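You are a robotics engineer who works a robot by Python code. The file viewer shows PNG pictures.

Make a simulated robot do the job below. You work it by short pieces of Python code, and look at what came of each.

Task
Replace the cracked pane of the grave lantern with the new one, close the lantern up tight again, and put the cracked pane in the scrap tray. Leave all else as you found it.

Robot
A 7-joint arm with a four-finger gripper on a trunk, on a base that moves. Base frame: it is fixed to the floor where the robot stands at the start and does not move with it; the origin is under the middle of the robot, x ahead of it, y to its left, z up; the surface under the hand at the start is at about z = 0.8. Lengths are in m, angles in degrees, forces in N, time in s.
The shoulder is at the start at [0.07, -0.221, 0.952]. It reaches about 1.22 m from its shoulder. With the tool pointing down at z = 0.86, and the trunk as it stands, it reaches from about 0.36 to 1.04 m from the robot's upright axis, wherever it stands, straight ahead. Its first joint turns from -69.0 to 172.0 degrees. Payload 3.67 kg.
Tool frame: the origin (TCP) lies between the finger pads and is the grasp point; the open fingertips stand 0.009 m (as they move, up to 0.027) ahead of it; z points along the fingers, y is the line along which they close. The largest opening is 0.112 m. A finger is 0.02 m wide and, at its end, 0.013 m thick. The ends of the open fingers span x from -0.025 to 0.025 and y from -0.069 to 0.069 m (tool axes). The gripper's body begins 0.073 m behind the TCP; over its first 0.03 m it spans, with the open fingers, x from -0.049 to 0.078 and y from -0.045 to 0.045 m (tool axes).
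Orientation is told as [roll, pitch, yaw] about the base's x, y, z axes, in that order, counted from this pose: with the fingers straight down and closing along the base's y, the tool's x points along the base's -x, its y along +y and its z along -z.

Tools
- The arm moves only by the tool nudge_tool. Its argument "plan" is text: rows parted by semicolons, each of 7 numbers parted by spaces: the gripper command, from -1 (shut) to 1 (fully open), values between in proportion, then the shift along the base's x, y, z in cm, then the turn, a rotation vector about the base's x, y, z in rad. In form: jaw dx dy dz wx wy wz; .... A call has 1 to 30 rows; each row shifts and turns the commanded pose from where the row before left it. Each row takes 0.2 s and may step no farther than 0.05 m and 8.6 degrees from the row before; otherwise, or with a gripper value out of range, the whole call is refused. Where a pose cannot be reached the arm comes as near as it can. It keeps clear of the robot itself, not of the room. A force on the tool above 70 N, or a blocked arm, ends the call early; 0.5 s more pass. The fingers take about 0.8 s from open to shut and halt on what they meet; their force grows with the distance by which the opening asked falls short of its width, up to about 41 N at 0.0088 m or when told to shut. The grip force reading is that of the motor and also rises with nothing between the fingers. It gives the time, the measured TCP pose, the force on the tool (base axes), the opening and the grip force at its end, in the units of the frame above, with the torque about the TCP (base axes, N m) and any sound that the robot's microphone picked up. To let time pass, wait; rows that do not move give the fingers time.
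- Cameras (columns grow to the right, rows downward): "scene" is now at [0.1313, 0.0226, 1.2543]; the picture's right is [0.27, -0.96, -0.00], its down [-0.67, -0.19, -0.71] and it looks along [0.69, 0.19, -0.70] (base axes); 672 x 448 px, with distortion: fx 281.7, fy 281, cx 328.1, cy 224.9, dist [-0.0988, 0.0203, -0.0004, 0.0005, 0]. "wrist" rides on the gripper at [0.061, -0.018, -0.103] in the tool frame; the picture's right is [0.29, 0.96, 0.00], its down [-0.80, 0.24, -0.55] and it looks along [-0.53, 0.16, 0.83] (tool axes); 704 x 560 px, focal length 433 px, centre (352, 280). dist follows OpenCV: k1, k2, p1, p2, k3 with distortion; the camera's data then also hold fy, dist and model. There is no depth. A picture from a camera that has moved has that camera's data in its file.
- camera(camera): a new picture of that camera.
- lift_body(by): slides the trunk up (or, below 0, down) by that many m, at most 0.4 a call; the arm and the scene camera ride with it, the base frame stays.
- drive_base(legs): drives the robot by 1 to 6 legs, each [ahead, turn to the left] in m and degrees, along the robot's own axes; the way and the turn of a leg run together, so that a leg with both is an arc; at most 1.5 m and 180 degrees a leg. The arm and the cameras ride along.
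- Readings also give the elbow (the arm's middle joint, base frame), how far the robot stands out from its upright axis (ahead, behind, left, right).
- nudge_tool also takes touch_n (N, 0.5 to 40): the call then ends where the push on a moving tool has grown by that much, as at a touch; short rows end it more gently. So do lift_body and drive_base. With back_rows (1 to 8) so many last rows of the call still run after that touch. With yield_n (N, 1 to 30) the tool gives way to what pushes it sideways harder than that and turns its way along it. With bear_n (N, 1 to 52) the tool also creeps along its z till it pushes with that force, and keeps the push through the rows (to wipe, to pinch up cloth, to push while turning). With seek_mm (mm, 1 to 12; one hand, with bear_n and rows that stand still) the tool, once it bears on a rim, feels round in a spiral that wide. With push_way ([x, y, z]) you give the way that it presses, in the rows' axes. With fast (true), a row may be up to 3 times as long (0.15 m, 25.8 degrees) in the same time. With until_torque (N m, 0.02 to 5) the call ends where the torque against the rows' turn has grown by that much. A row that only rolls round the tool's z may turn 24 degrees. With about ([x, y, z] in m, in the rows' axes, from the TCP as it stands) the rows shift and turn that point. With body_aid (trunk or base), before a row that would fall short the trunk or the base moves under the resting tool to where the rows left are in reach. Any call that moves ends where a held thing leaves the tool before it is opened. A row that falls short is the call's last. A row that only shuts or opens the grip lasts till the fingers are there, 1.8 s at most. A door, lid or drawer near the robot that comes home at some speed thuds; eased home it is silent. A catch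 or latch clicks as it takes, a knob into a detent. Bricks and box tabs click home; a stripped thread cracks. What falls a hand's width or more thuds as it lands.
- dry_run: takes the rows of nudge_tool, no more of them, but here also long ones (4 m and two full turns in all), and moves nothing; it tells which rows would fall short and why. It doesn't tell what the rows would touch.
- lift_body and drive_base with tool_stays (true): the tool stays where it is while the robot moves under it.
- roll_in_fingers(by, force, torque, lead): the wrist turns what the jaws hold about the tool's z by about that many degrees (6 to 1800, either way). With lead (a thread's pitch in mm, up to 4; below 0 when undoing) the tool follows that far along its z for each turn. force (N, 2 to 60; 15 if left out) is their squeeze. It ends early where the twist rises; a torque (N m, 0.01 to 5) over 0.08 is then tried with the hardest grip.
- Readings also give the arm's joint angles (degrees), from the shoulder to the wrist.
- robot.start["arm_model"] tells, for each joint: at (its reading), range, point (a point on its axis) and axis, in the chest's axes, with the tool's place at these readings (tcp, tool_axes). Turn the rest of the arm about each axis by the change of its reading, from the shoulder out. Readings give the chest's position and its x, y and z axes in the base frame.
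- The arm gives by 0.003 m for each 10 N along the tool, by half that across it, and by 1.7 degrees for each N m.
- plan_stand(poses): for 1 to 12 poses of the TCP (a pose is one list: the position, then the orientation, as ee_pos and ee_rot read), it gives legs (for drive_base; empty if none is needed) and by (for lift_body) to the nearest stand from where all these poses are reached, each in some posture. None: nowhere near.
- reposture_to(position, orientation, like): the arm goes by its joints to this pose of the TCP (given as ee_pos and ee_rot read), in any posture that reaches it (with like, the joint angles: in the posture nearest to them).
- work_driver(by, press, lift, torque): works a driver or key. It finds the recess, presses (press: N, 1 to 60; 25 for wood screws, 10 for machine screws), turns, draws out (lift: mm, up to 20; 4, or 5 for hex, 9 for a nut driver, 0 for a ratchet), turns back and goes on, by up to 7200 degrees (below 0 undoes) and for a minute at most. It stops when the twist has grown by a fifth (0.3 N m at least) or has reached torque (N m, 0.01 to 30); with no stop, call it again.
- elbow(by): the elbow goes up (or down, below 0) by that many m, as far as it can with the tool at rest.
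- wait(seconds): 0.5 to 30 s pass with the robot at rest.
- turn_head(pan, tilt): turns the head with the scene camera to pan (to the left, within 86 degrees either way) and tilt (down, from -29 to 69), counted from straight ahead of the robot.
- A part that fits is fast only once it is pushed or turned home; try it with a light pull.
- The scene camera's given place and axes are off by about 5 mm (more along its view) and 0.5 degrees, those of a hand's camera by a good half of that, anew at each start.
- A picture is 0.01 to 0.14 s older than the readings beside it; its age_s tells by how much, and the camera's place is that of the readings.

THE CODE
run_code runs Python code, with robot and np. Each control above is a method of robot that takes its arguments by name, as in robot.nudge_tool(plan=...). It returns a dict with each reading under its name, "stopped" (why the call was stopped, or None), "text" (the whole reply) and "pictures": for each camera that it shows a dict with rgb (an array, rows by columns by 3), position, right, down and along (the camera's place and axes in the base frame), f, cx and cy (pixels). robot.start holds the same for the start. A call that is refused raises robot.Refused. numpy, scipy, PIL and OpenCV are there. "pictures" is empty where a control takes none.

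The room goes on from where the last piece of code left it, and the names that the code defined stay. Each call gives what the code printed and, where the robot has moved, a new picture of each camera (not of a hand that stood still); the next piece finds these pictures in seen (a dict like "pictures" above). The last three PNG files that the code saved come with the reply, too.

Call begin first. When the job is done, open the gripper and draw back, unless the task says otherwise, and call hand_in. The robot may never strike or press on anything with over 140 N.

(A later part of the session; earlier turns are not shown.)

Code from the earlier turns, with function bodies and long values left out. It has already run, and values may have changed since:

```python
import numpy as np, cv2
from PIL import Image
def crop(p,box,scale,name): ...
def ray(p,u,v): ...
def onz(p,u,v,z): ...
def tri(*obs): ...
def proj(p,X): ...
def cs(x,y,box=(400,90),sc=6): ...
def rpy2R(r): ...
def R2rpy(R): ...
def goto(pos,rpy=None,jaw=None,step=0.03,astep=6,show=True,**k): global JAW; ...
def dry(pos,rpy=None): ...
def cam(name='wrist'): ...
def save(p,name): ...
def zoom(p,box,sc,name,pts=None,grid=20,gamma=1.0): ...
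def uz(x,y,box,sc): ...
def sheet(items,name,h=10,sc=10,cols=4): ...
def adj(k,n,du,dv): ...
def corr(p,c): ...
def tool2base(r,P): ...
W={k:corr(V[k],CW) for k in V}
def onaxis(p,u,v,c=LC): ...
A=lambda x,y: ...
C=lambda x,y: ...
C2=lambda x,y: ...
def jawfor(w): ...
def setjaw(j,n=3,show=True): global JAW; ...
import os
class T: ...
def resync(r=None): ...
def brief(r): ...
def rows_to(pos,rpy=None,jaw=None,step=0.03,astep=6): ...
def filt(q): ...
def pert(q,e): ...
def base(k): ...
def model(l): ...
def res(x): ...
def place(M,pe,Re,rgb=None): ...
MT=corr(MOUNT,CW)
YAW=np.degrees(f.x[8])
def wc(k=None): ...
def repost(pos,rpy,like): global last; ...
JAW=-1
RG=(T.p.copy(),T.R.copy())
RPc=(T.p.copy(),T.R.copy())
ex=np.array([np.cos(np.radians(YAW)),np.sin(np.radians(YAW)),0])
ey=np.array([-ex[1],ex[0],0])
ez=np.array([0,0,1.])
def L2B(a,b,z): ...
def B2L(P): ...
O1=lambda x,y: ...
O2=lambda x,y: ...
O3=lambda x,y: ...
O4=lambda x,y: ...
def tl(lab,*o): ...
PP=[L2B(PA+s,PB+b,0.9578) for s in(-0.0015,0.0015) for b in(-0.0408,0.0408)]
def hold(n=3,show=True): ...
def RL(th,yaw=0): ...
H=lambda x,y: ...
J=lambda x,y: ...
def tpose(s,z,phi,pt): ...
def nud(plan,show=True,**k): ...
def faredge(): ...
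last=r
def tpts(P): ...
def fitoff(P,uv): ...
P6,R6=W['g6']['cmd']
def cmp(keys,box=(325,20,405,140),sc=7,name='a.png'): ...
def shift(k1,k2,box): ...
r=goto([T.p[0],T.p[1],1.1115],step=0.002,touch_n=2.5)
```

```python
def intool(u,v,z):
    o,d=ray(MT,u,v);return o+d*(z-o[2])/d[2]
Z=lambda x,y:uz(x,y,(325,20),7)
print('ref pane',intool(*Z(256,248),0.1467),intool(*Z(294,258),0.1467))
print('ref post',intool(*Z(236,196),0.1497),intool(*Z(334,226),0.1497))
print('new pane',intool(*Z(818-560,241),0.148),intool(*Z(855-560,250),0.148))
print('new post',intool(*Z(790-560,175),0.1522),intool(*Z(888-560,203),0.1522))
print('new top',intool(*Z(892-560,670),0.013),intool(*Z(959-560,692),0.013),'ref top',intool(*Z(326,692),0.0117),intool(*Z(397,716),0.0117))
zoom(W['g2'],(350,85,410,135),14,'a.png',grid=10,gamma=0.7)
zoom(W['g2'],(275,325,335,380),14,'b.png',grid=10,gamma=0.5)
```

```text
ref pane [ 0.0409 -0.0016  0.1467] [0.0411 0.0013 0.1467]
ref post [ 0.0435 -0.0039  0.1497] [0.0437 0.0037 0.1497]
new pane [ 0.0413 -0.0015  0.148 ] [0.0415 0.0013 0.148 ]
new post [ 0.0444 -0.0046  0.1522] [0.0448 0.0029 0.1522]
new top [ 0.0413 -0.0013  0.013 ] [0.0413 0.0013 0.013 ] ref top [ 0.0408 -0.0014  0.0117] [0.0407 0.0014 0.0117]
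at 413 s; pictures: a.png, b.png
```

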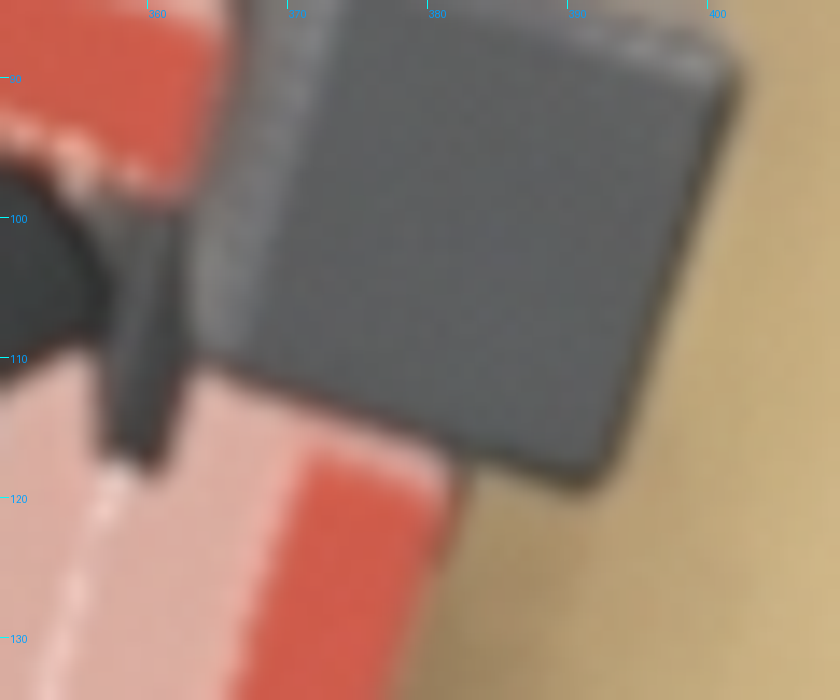

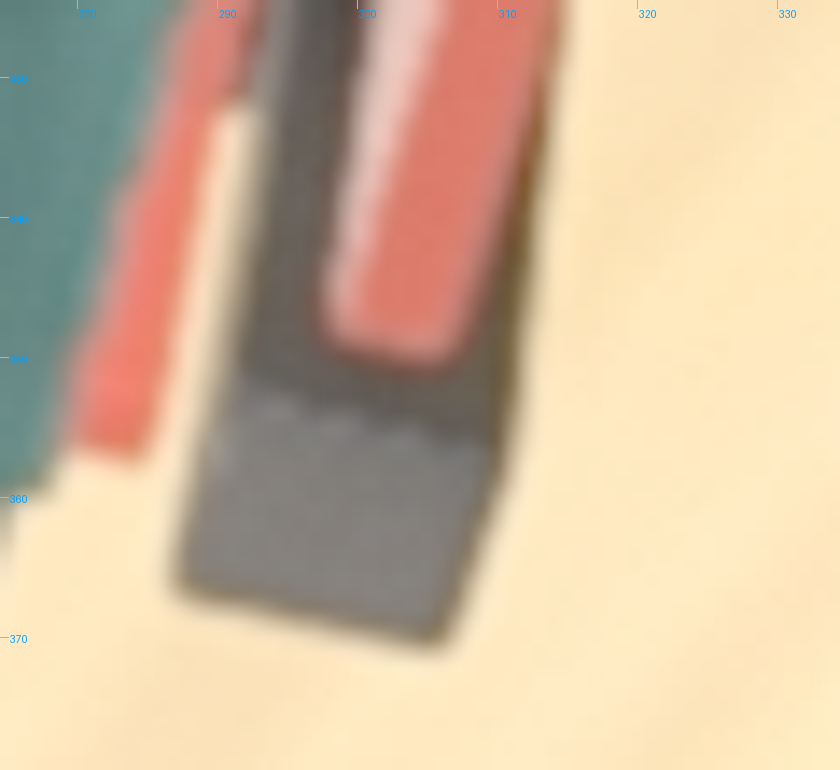

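```python
nud([[JAW,*((-0.0016*ey+0.0006*ex-0.001*ez)*100),0,0,0],[JAW,0,0,0,0,0,0]],fuse=False)
def gaps(k):
    s=shift('i2',k,(345,15,380,47))
    zp=W[k]['cmd'][0][2]-0.9593
    c=(intool(*(np.array(Z(230,175))+s[:2]),zp)+intool(*(np.array(Z(328,203))+s[:2]),zp))/2
    print('shift',s,'gap to right post %.4f'%(c[0]-0.0414),'post centre y_tool rel pane %.4f'%(c[1]+0.0001))
    return c[0]-0.0414,c[1]+0.0001
q=wc('i3');gaps('i3');cmp(['g5','i3'])
```

```text
cmd [ 0.6666 -0.1542  1.1105] [ -0.   -0.  105.2] | pos [ 0.6669 -0.1535  1.1114] rot [0.0, -0.1, 105.3] F [0.2, 0.5, -0.8] T [0.01, 0.02, 0.02] open 0.0031 ff 37.4 stop None
shift [0.81 2.77 0.98] gap to right post 0.0022 post centre y_tool rel pane -0.0000
at 414 s; pictures: scene, wrist, a.png
```

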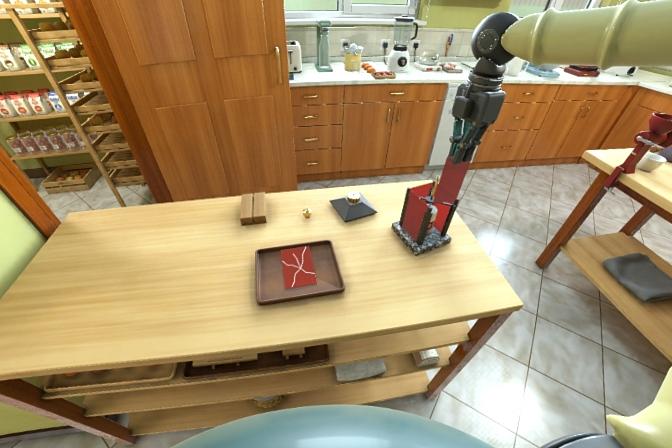

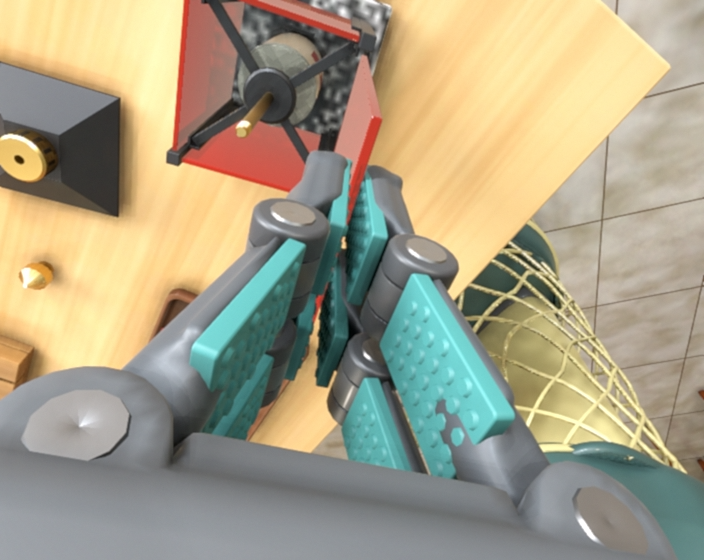

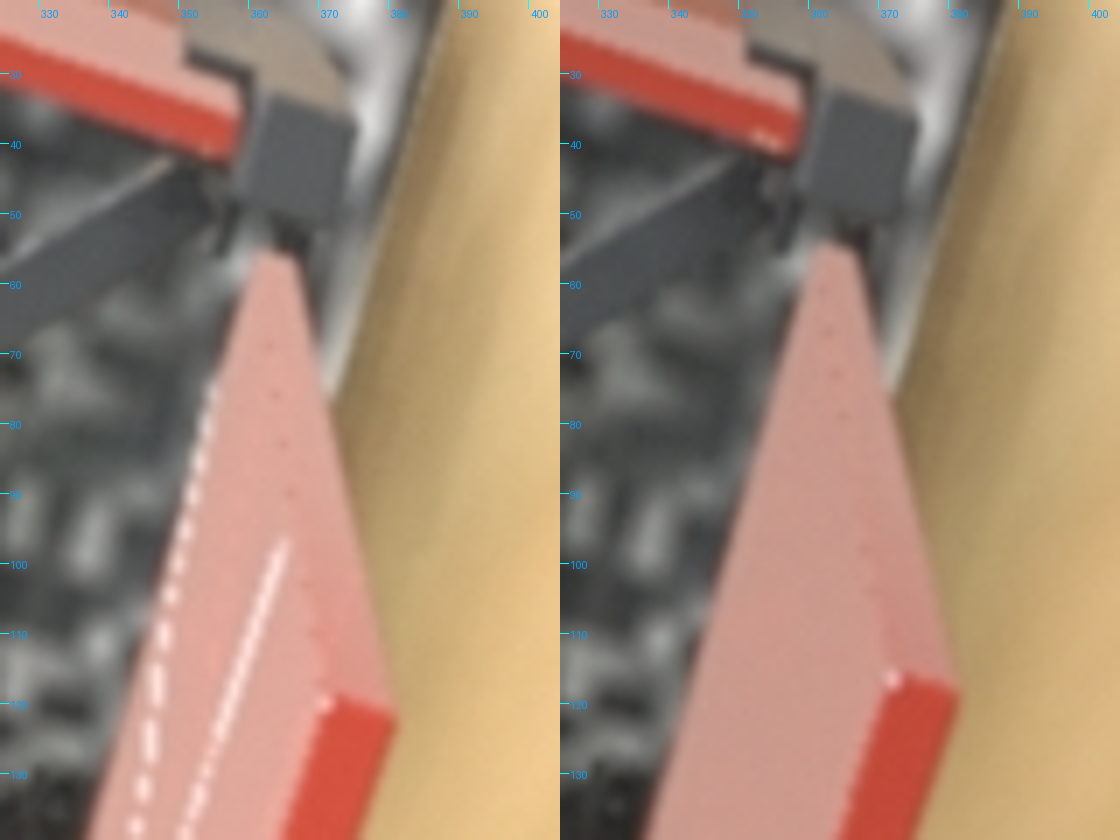

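```python
nud([[JAW,*((-0.0005*ey-0.0005*ez)*100),0,0,0],[JAW,0,0,0,0,0,0]],fuse=False)
r=nud([[JAW,0,0,-0.1,0,0,0]]*9,touch_n=2.5,fuse=False)
print(hold(4))
q=wc('i4');gaps('i4')
if not r['stopped']:
    r=nud([[JAW,0,0,-0.1,0,0,0]]*11,touch_n=2.5,fuse=False);print(hold(4))
    q=wc('i5');gaps('i5');cmp(['g4','i5'])
```

```text
cmd [ 0.6668 -0.1546  1.11  ] [ -0.   -0.  105.2] | pos [ 0.6667 -0.1542  1.1103] rot [0.0, 0.0, 105.3] F [0.8, 1.3, -0.9] T [-0.01, 0.01, 0.02] open 0.0031 ff 37.7 stop None
cmd [ 0.6668 -0.1546  1.101 ] [ -0.   -0.  105.2] | pos [ 0.6661 -0.1547  1.1011] rot [0.0, 0.0, 105.3] F [0.3, 0.5, -0.6] T [-0.02, -0.01, 0.02] open 0.0031 ff 37.8 stop None
[-0.28  0.1  -0.82]
shift [-0.8   7.4   0.94] gap to right post 0.0008 post centre y_tool rel pane -0.0007
cmd [ 0.6668 -0.1546  1.09  ] [ -0.   -0.  105.2] | pos [ 0.6671 -0.1546  1.0898] rot [0.0, -0.1, 105.3] F [-0.7, 0.4, -0.5] T [-0.01, -0.03, -0.01] open 0.0031 ff 37.7 stop None
[-0.08 -0.24 -0.9 ]
shift [1.76 9.81 0.9 ] gap to right post 0.0012 post centre y_tool rel pane 0.0003
at 420 s; pictures: scene, wrist, a.png
```

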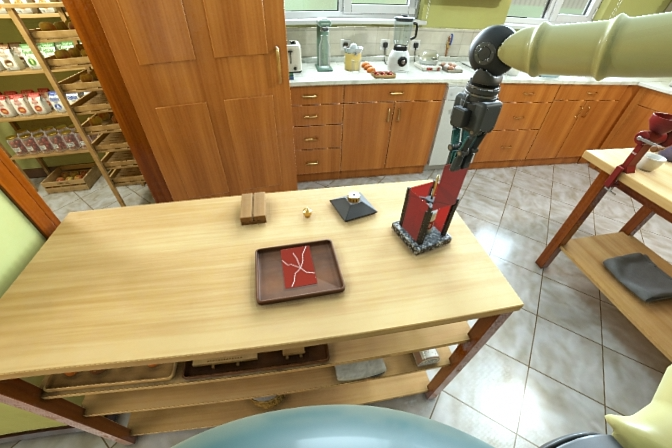

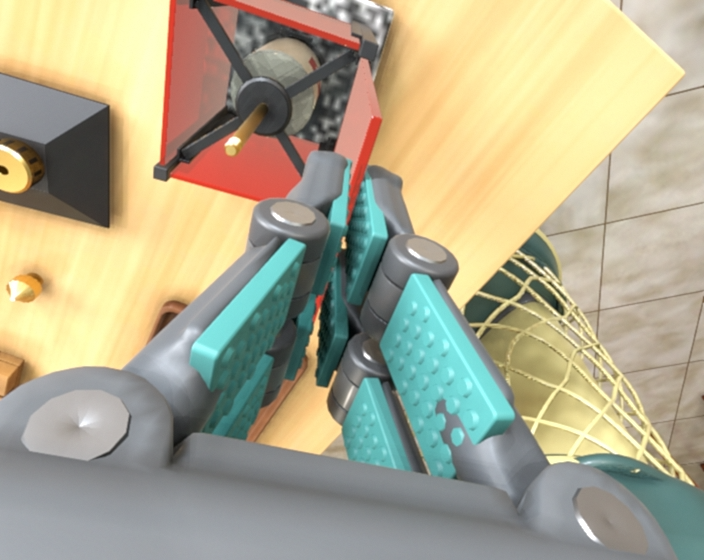

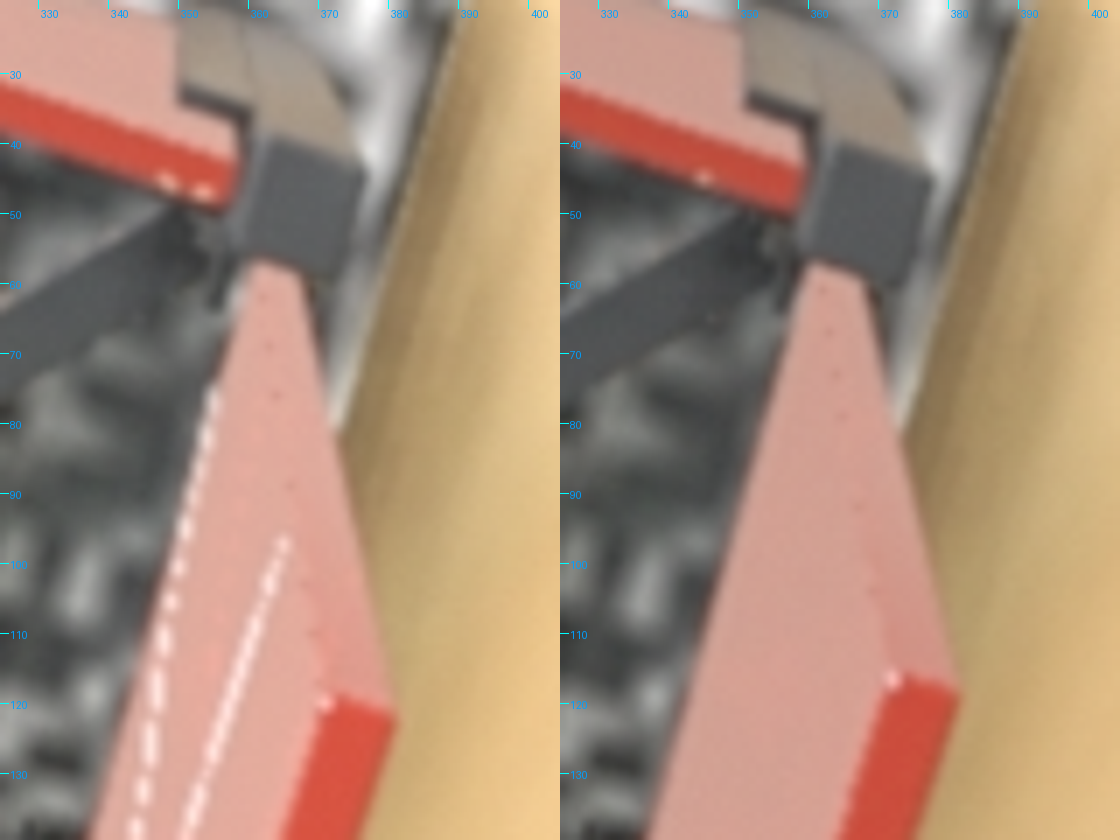

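```python
nud([[JAW,*((-0.0002*ex-0.0005*ez)*100),0,0,0]],fuse=False)
r=nud([[JAW,0,0,-0.08,0,0,0]]*15,touch_n=2.5,fuse=False)
print(hold(4))
q=wc('i6');cmp(['i5','i6'])
```

```text
cmd [ 0.6666 -0.1547  1.0895] [ -0.   -0.  105.2] | pos [ 0.6663 -0.1545  1.0876] rot [0.0, 0.0, 105.3] F [-0.4, -0.4, -0.4] T [0.0, -0.02, -0.02] open 0.0031 ff 37.7 stop None
cmd [ 0.6666 -0.1547  1.0775] [ -0.   -0.  105.2] | pos [ 0.6655 -0.1546  1.0788] rot [0.0, 0.0, 105.3] F [-0.4, 0.4, -1.2] T [-0.03, 0.0, 0.04] open 0.0031 ff 37.2 stop None
[-0.03  0.1  -0.73]
at 425 s; pictures: scene, wrist, a.png
```

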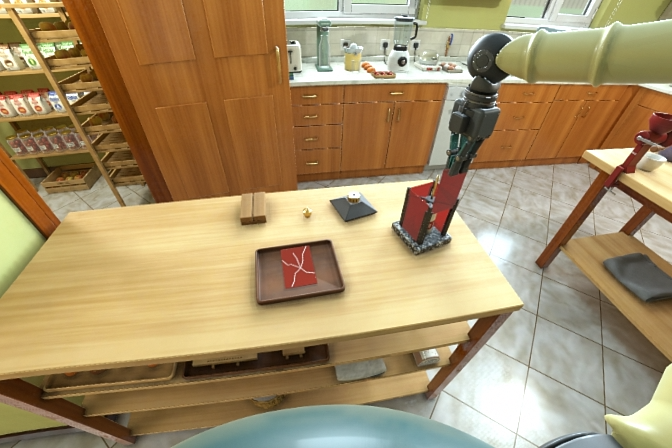

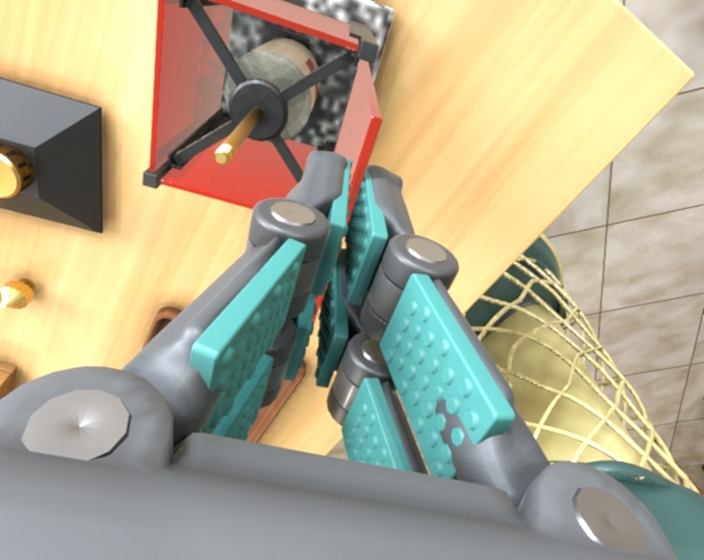

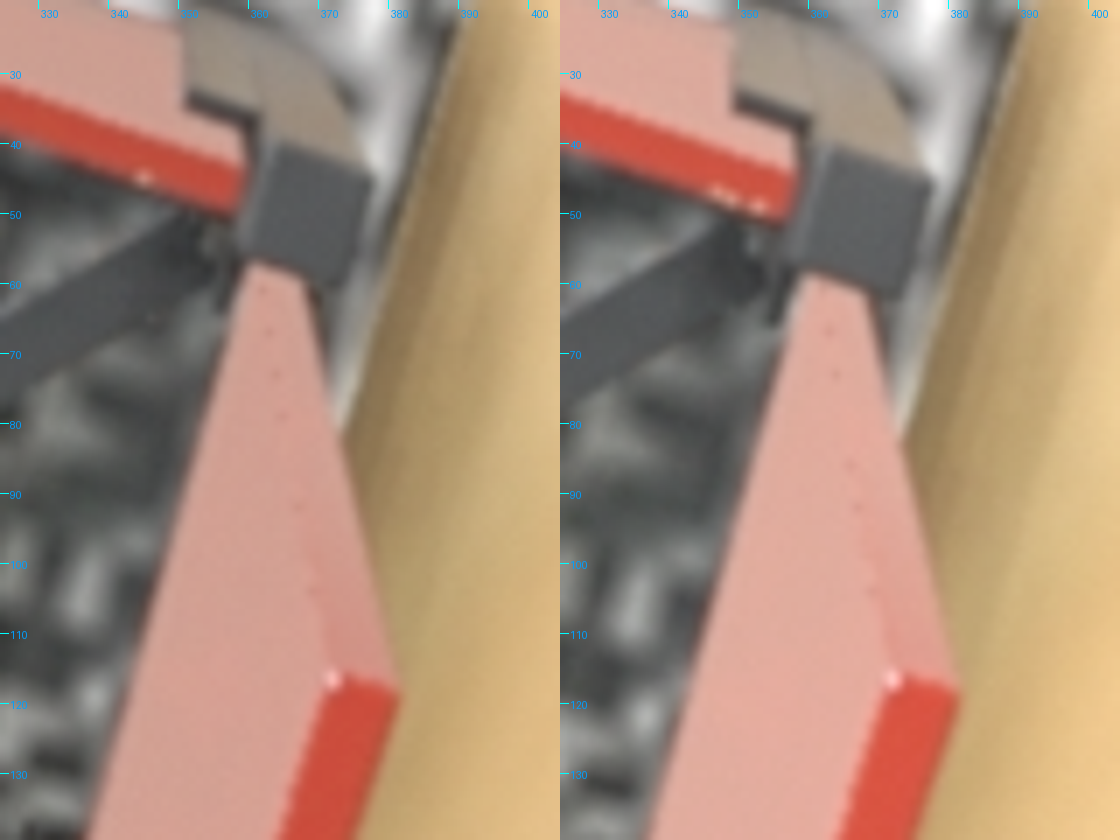

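```python
for i in range(5):
    r=nud([[JAW,0,0,-0.25,0,0,0]]*8,touch_n=3,fuse=False)
    if r['stopped']: break
print(hold(4))
q=wc('i7')
```

```text
cmd [ 0.6666 -0.1547  1.0575] [ -0.   -0.  105.2] | pos [ 0.6667 -0.1533  1.0579] rot [0.1, 0.0, 105.3] F [0.7, -0.4, -0.6] T [0.01, 0.0, -0.01] open 0.0031 ff 37.6 stop None
cmd [ 0.6666 -0.1547  1.0375] [ -0.   -0.  105.2] | pos [ 0.6669 -0.1544  1.0373] rot [0.0, -0.1, 105.4] F [0.2, 1.1, -1.5] T [0.11, -0.03, 0.04] open 0.0031 ff 37.6 stop None
cmd [ 0.6666 -0.1547  1.0175] [ -0.   -0.  105.2] | pos [ 0.667  -0.1529  1.0173] rot [0.0, 0.0, 105.4] F [0.3, 1.1, -1.0] T [0.0, -0.05, -0.03] open 0.0031 ff 37.6 stop None
cmd [ 0.6666 -0.1547  0.9975] [ -0.   -0.  105.2] | pos [ 0.6659 -0.1534  0.997 ] rot [0.0, 0.0, 105.4] F [0.3, -0.2, -1.3] T [0.02, -0.07, 0.03] open 0.0031 ff 37.3 stop None
cmd [ 0.6666 -0.1547  0.9775] [ -0.   -0.  105.2] | pos [ 0.6657 -0.1555  0.9785] rot [0.0, 0.0, 105.3] F [-0.3, 0.6, -1.9] T [0.03, 0.01, -0.01] open 0.0031 ff 37.3 stop None
[-0.34  1.14 -0.6 ]
at 436 s; pictures: scene, wrist
```

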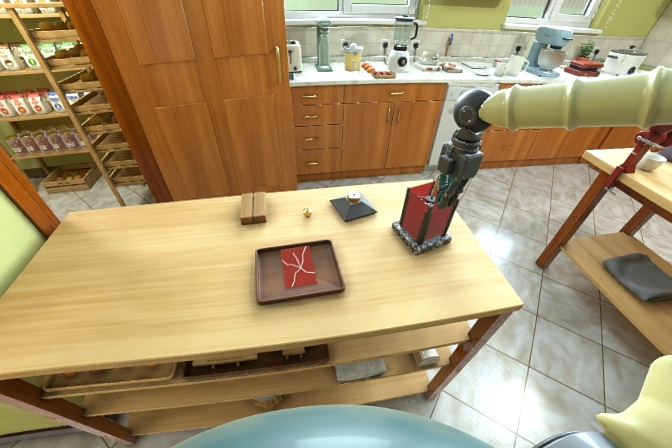

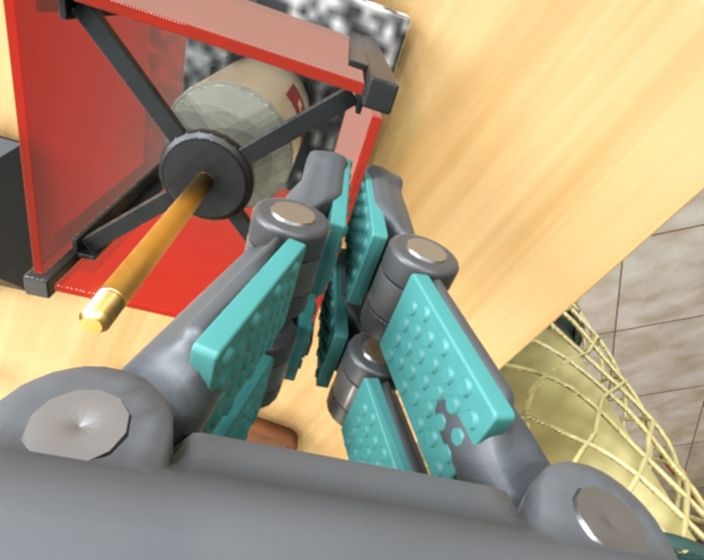

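```python
nud([[JAW,*((0.0005*ey-0.001*ez)*100),0,0,0]],fuse=False)
r=nud([[JAW,0,0,-0.07,0,0,0]]*14,touch_n=3,fuse=False)
print(hold(4))
q=wc('i8');cmp(['g3','i8'],box=(335,70,415,170))
```

```text
cmd [ 0.6664 -0.1542  0.9765] [ -0.   -0.  105.2] | pos [ 0.6665 -0.1543  0.9779] rot [0.0, 0.0, 105.4] F [0.6, 0.0, -0.9] T [0.0, -0.01, 0.01] open 0.0031 ff 37.8 stop None
cmd [ 0.6664 -0.1542  0.9708] [ -0.   -0.  105.2] | pos [ 0.666  -0.1547  0.9708] rot [0.0, 0.0, 105.4] F [-0.1, -0.8, -2.0] T [-0.02, -0.07, 0.03] open 0.0031 ff 37.5 stop stopped in row 11: the force on the tool changed by as much as was asked; the commanded pose now lies on the row's line, as far along as the tool got
[ 0.04  0.08 -0.78]
at 440 s; pictures: scene, wrist, a.png
```

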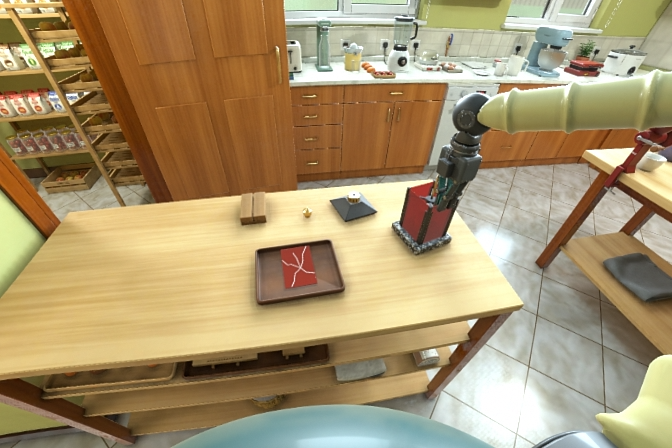

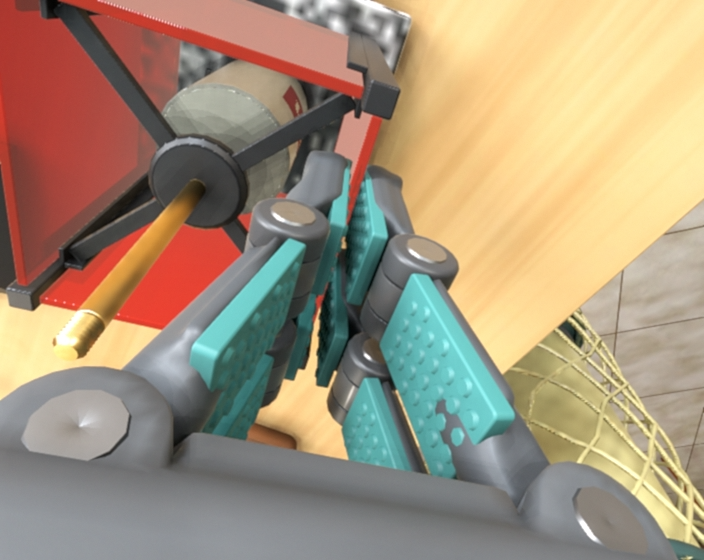

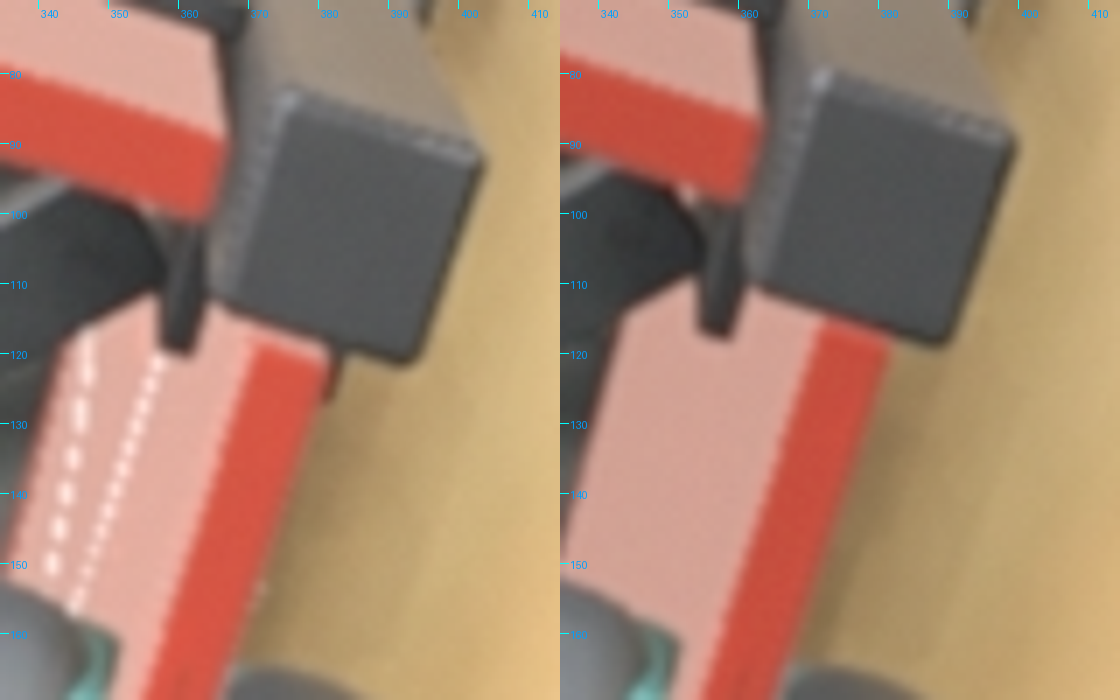

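```python
for i in range(4):
    r=nud([[JAW,0,0,-0.04,0,0,0]]+[[JAW,0,0,0,0,0,0]]*3,show=False,fuse=False);print(T.p[2],r['mean force'])
    if r['mean force'][2]>0.3: break
nud([[jawfor(w),0,0,0,0,0,0] for w in (0.005,0.005,0.009,0.014,0.014)])
q=wc('i9');zoom(q,(240,80,460,400),3,'a.png',pts=PP)
goto(T.p+[0,0,0.03],step=0.005)
goto(T.p+[0,0,0.06],step=0.02)
goto(L2B(-0.085,0,1.07),[0,0,15],astep=8,jaw=1); goto(L2B(-0.085,0,1.0),[0,0,15],step=0.015); q=wc('i10')
zoom(q,(170,100,440,380),4,'b.png',gamma=0.7)
```

```text
0.9704000000000118 [-0.02, 0.18, 0.64]
cmd [ 0.6664 -0.1542  0.9704] [ -0.   -0.  105.2] | pos [ 0.6664 -0.1545  0.9703] rot [0.0, -0.1, 105.3] F [-0.2, 1.0, -0.3] T [0.02, 0.0, -0.01] open 0.0139 ff 0.1 stop None
  >> mean force: [-0.11, 0.06, 0.47]
cmd [ 0.6665 -0.1541  1.0003] [ -0.   -0.  105.2] | pos [ 0.6667 -0.1539  0.9999] rot [0.0, -0.1, 105.3] F [-0.1, 0.1, -0.1] T [0.01, -0.04, 0.01] open 0.0139 ff 0.1 stop None
cmd [ 0.6664 -0.1539  1.0604] [ -0.   -0.  105.2] | pos [ 0.6661 -0.1529  1.0606] rot [0.0, -0.1, 105.3] F [-0.1, -0.2, -0.1] T [0.0, 0.01, -0.02] open 0.0139 ff 0.1 stop None
cmd [ 0.6284 -0.1645  1.0699] [-0. -0. 15.] | pos [ 0.6271 -0.1648  1.0694] rot [-0.2, -0.1, 14.9] F [0.1, 0.8, -0.3] T [-0.02, 0.02, -0.02] open 0.112 ff 0.0 stop None
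cmd [ 0.6286 -0.1644  1.    ] [-0. -0. 15.] | pos [ 0.6281 -0.1647  1.    ] rot [-0.2, -0.1, 14.9] F [-0.7, -0.3, -0.6] T [0.0, -0.03, 0.0] open 0.112 ff 0.1 stop None
at 451 s; pictures: scene, wrist, a.png, b.png
```

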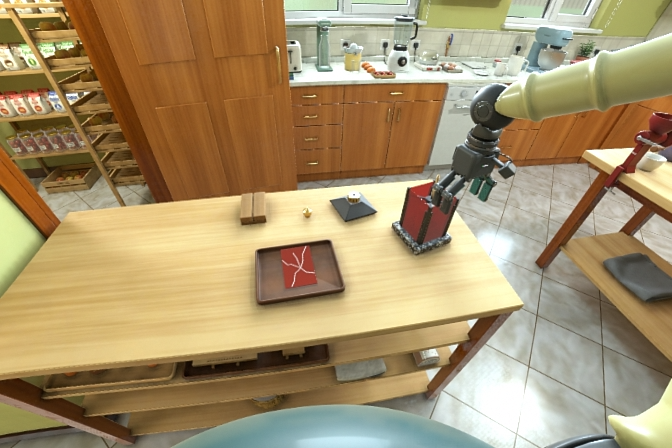

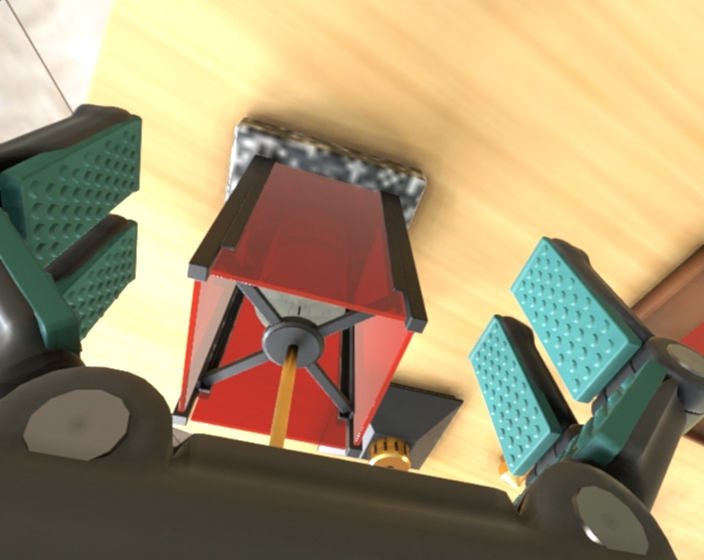

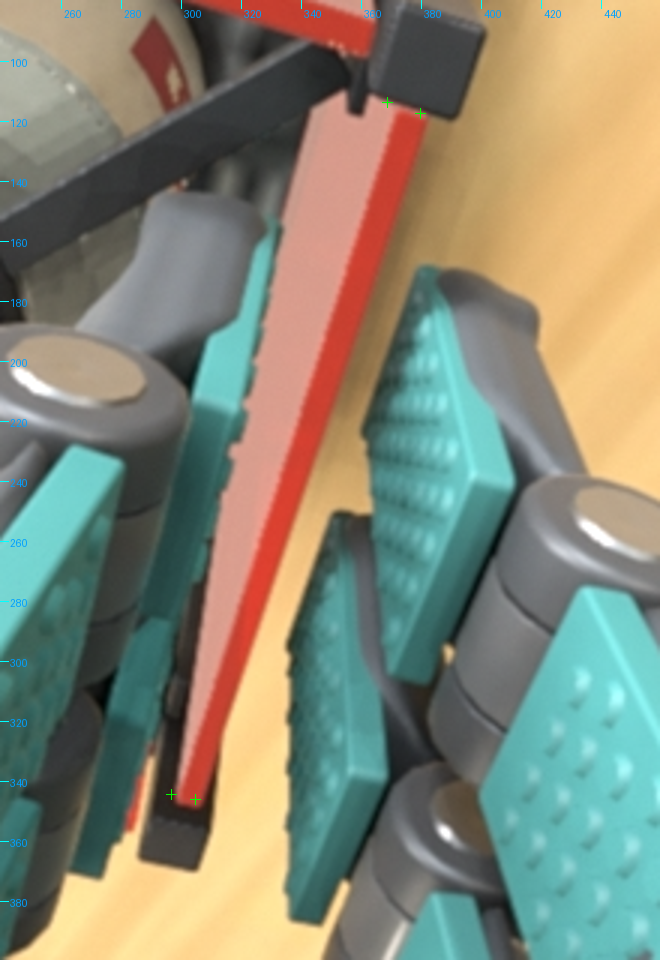

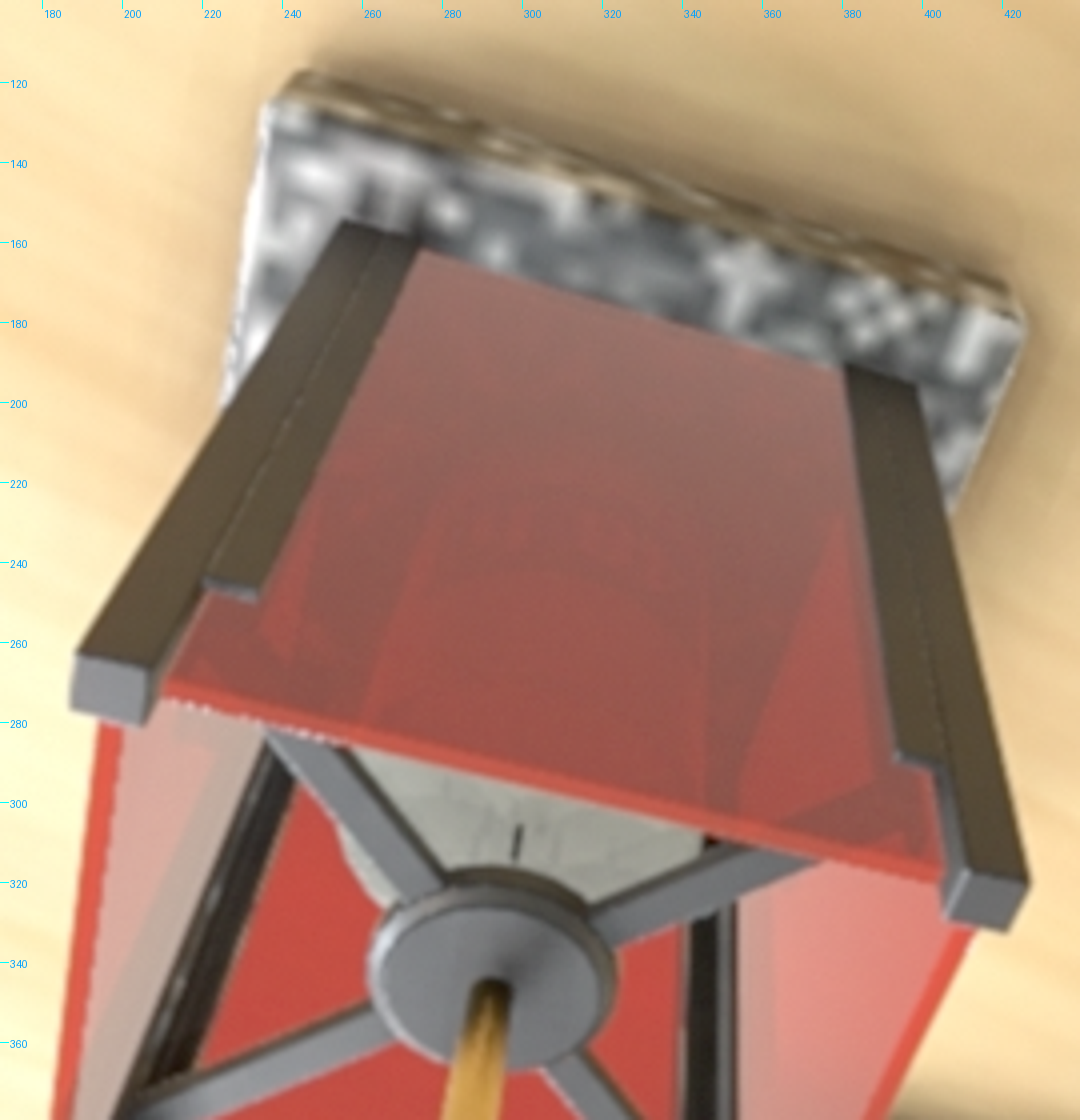

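```python
goto(L2B(-0.085,0,1.10),step=0.02)
goto([RPc[0][0],RPc[0][1],1.10],RPc[1],jaw=jawfor(0.056))
goto(RPc[0]+[0,0,0.04],RPc[1],step=0.02)
goto(RPc[0],RPc[1],step=0.005,touch_n=4)
q=wc('r1'); print(shift('roofdown','r1',(315,238,352,270)),shift('roofdown','r1',(520,65,565,110)))
cmp(['roofdown','r1'],box=(250,150,420,320),sc=4)
```

```text
cmd [ 0.6286 -0.1643  1.1   ] [-0. -0. 15.] | pos [ 0.6281 -0.1638  1.0997] rot [-0.2, -0.1, 14.9] F [0.3, -0.1, -0.2] T [-0.01, -0.01, 0.04] open 0.112 ff 0.1 stop None
cmd [0.8702 0.0351 1.1003] [ 0.   0.1 14.9] | pos [0.8709 0.0363 1.1027] rot [0.0, 0.2, 15.0] F [0.7, 0.1, 0.2] T [0.0, -0.04, -0.03] open 0.0564 ff 0.1 stop None
cmd [0.8703 0.035  0.9083] [ 0.   0.1 14.9] | pos [0.8714 0.036  0.9063] rot [0.1, 0.1, 15.1] F [-0.4, 0.0, 0.2] T [0.02, 0.0, 0.01] open 0.0564 ff 0.0 stop None
cmd [0.8702 0.0349 0.8684] [ 0.   0.1 14.9] | pos [0.871  0.0344 0.8672] rot [0.1, 0.1, 15.0] F [-0.1, 0.5, -0.4] T [0.04, 0.02, -0.01] open 0.0564 ff 0.0 stop None
[ 3.35 -0.62  1.  ] [1.89 0.53 1.  ]
at 460 s; pictures: scene, wrist, a.png
```

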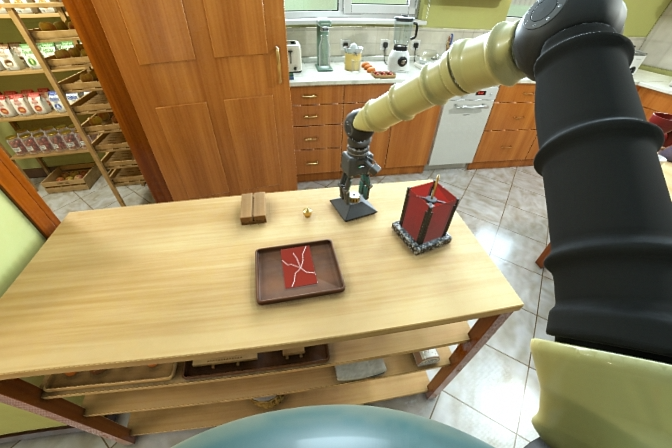

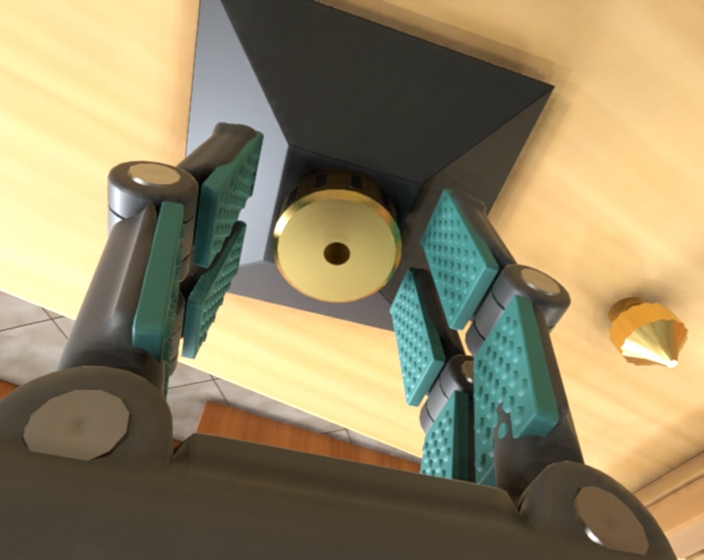

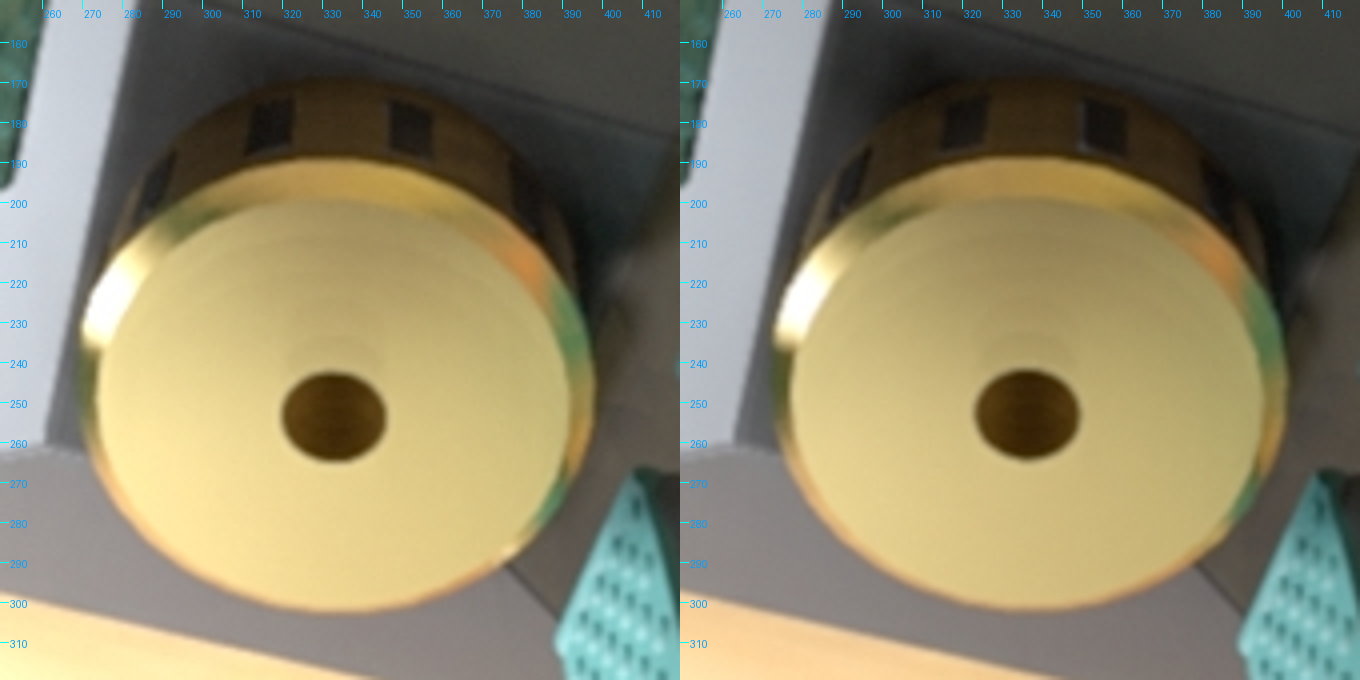

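```python
nud([[JAW,*((0.0008*ey-0.0004*ex)*100),0,0,0]],fuse=False)
nud([[jawfor(w),0,0,0,0,0,0] for w in (0.05,0.044,0.040,0.036,0.033,0.030,0.030,0.030)])
goto(T.p+[0,0,0.02],step=0.004)
goto([T.p[0],T.p[1],1.139],step=0.02)
q=wc('r2'); print(shift('y','r2',(315,236,352,268)),shift('y','r2',(520,65,565,110)),shift('y','r2',(190,5,240,60)))
print(RG[0],R2rpy(RG[1]),W['y']['cmd'][0])
```

```text
cmd [0.8696 0.0355 0.8684] [ 0.   0.1 14.9] | pos [0.8707 0.0352 0.8669] rot [0.1, 0.0, 14.9] F [1.2, 0.5, -0.3] T [0.0, 0.03, -0.02] open 0.0564 ff 0.0 stop None
cmd [0.8696 0.0355 0.8684] [ 0.   0.1 14.9] | pos [0.87   0.0352 0.8677] rot [0.1, 0.0, 15.0] F [0.0, 1.2, 2.1] T [0.05, 0.02, -0.01] open 0.0355 ff 22.8 stop None
  >> mean force: [0.11, 0.1, 0.21]
cmd [0.8697 0.0355 0.8883] [ 0.   0.1 14.9] | pos [0.8706 0.0351 0.8877] rot [0.2, 0.0, 15.0] F [-0.5, 0.4, -1.8] T [0.0, 0.05, 0.0] open 0.0355 ff 22.7 stop None
cmd [0.8698 0.0355 1.1389] [ 0.   0.1 14.9] | pos [0.8702 0.0353 1.1381] rot [0.1, 0.0, 15.0] F [-0.1, 0.1, -2.3] T [0.05, 0.0, 0.01] open 0.0355 ff 22.6 stop None
[0.01 0.67 1.  ] [0.7  1.78 1.  ] [ 0.29 -2.28  0.99]
[ 0.7101 -0.1426  1.0212] [ 0.025  -0.0001 14.95  ] [ 0.7103 -0.1426  1.039 ]
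at 467 s; pictures: scene, wrist
```

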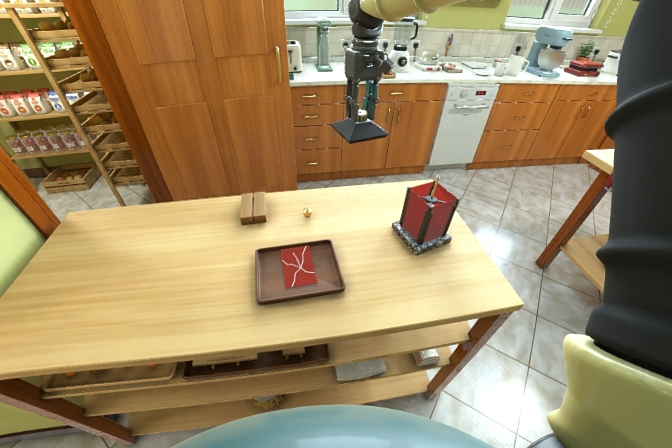

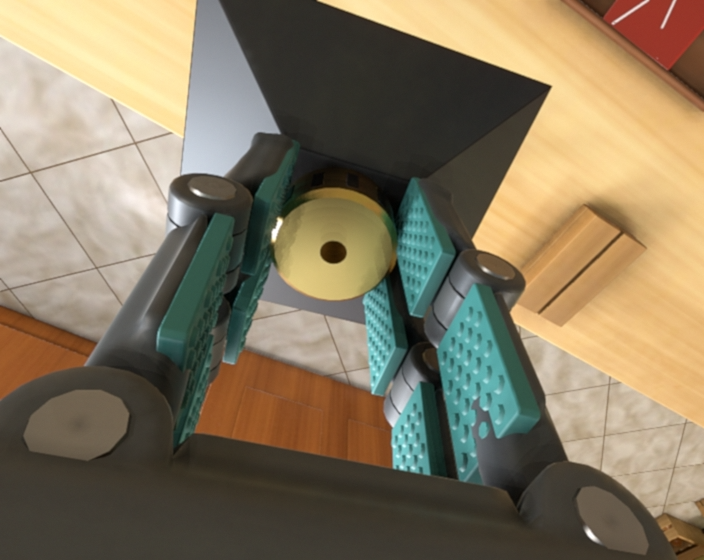

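```python
goto([0.7103,-0.1424,1.139],RG[1],step=0.02);print(last['joint angles'])
goto([0.7103,-0.1424,1.10],RG[1],step=0.008)
r=goto([0.7103,-0.1424,1.06],RG[1],step=0.002,touch_n=3)
if not r['stopped']: r=goto([0.7103,-0.1424,1.039],RG[1],step=0.001,touch_n=3)
print(hold(4))
q=wc('r3'); print(shift('y','r3',(315,236,352,268)),shift('y','r3',(430,25,480,50)),shift('y','r3',(20,255,55,295)))
p=cam('scene'); zoom(p,(370,110,500,260),6,'a.png',gamma=0.7)
```

```text
cmd [ 0.7104 -0.1424  1.139 ] [ 0.  0. 15.] | pos [ 0.7116 -0.1422  1.1393] rot [0.1, 0.1, 15.0] F [-0.1, 0.6, -1.5] T [-0.02, 0.02, 0.02] open 0.0355 ff 23.0 stop None
[157.7, 37.9, 19.2, 99.6, -43.6, -73.1, 6.2]
cmd [ 0.7102 -0.1424  1.0999] [ 0.  0. 15.] | pos [ 0.7098 -0.1424  1.0993] rot [0.1, 0.1, 15.0] F [0.2, 0.9, -1.8] T [0.01, 0.01, 0.04] open 0.0355 ff 22.7 stop None
cmd [ 0.7104 -0.1423  1.0599] [ 0.  0. 15.] | pos [ 0.7116 -0.1417  1.0585] rot [0.2, 0.1, 15.0] F [0.4, -0.1, -1.4] T [0.0, 0.02, -0.01] open 0.0355 ff 22.9 stop None
cmd [ 0.7104 -0.1424  1.0389] [ 0. -0. 15.] | pos [ 0.7114 -0.1423  1.0381] rot [0.2, 0.1, 15.0] F [-0.4, -0.1, -1.5] T [0.0, 0.03, -0.02] open 0.0355 ff 22.3 stop None
[-0.07 -0.25 -1.7 ]
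[0.03 0.63 1.  ] [ 0.11 -1.19  0.97] [-3.28 -2.29  1.  ]
at 482 s; pictures: scene, wrist, a.png
```

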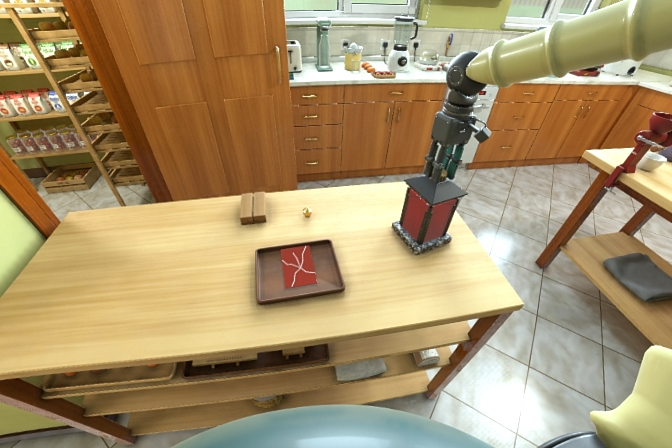

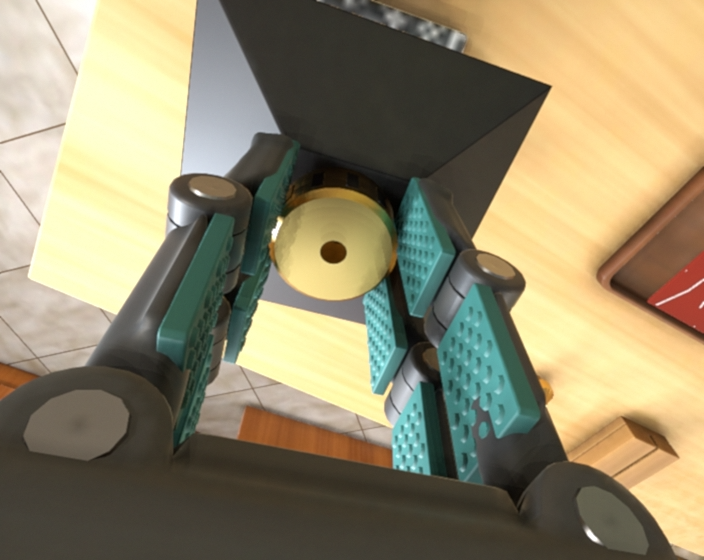

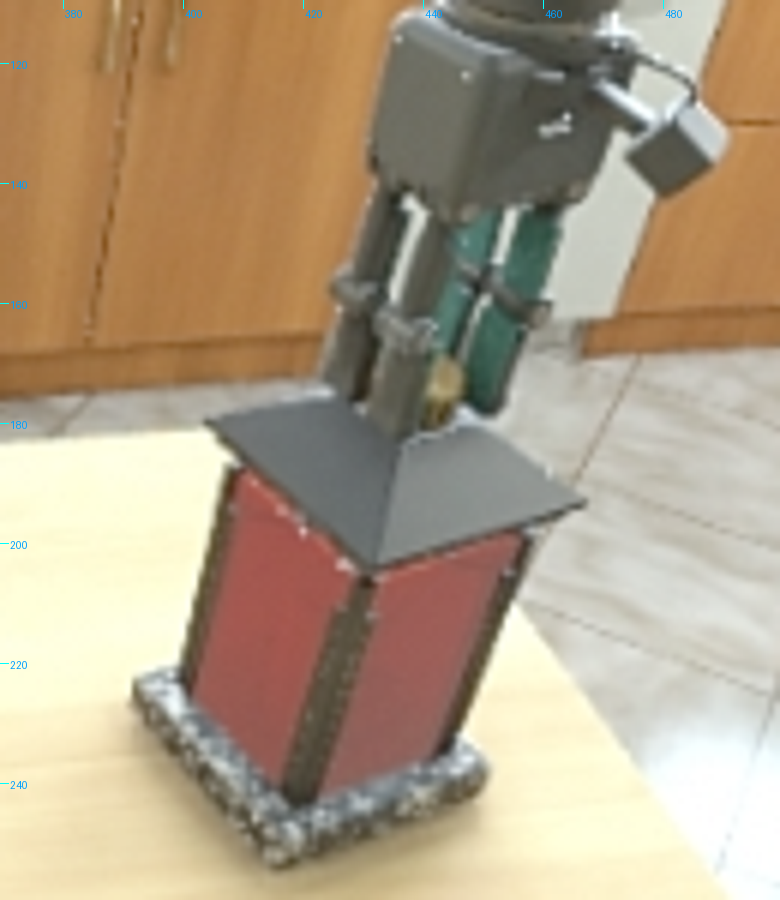

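```python
r=nud([[JAW,0,0,-0.1,0,0,0]]*22,touch_n=3,fuse=False)
print(hold(4))
q=wc('r4'); cmp(['x','r4'],box=(250,150,420,320),sc=4)
```

```text
cmd [ 0.7104 -0.1424  1.0201] [ 0. -0. 15.] | pos [ 0.7104 -0.1426  1.0201] rot [0.2, 0.0, 15.0] F [0.0, -0.9, -0.9] T [-0.01, -0.04, -0.02] open 0.0355 ff 23.1 stop stopped in row 20: the force on the tool changed by as much as was asked; the commanded pose now lies on the row's line, as far along as the tool got
[-0.01  0.01 -1.59]
at 487 s; pictures: scene, wrist, a.png
```

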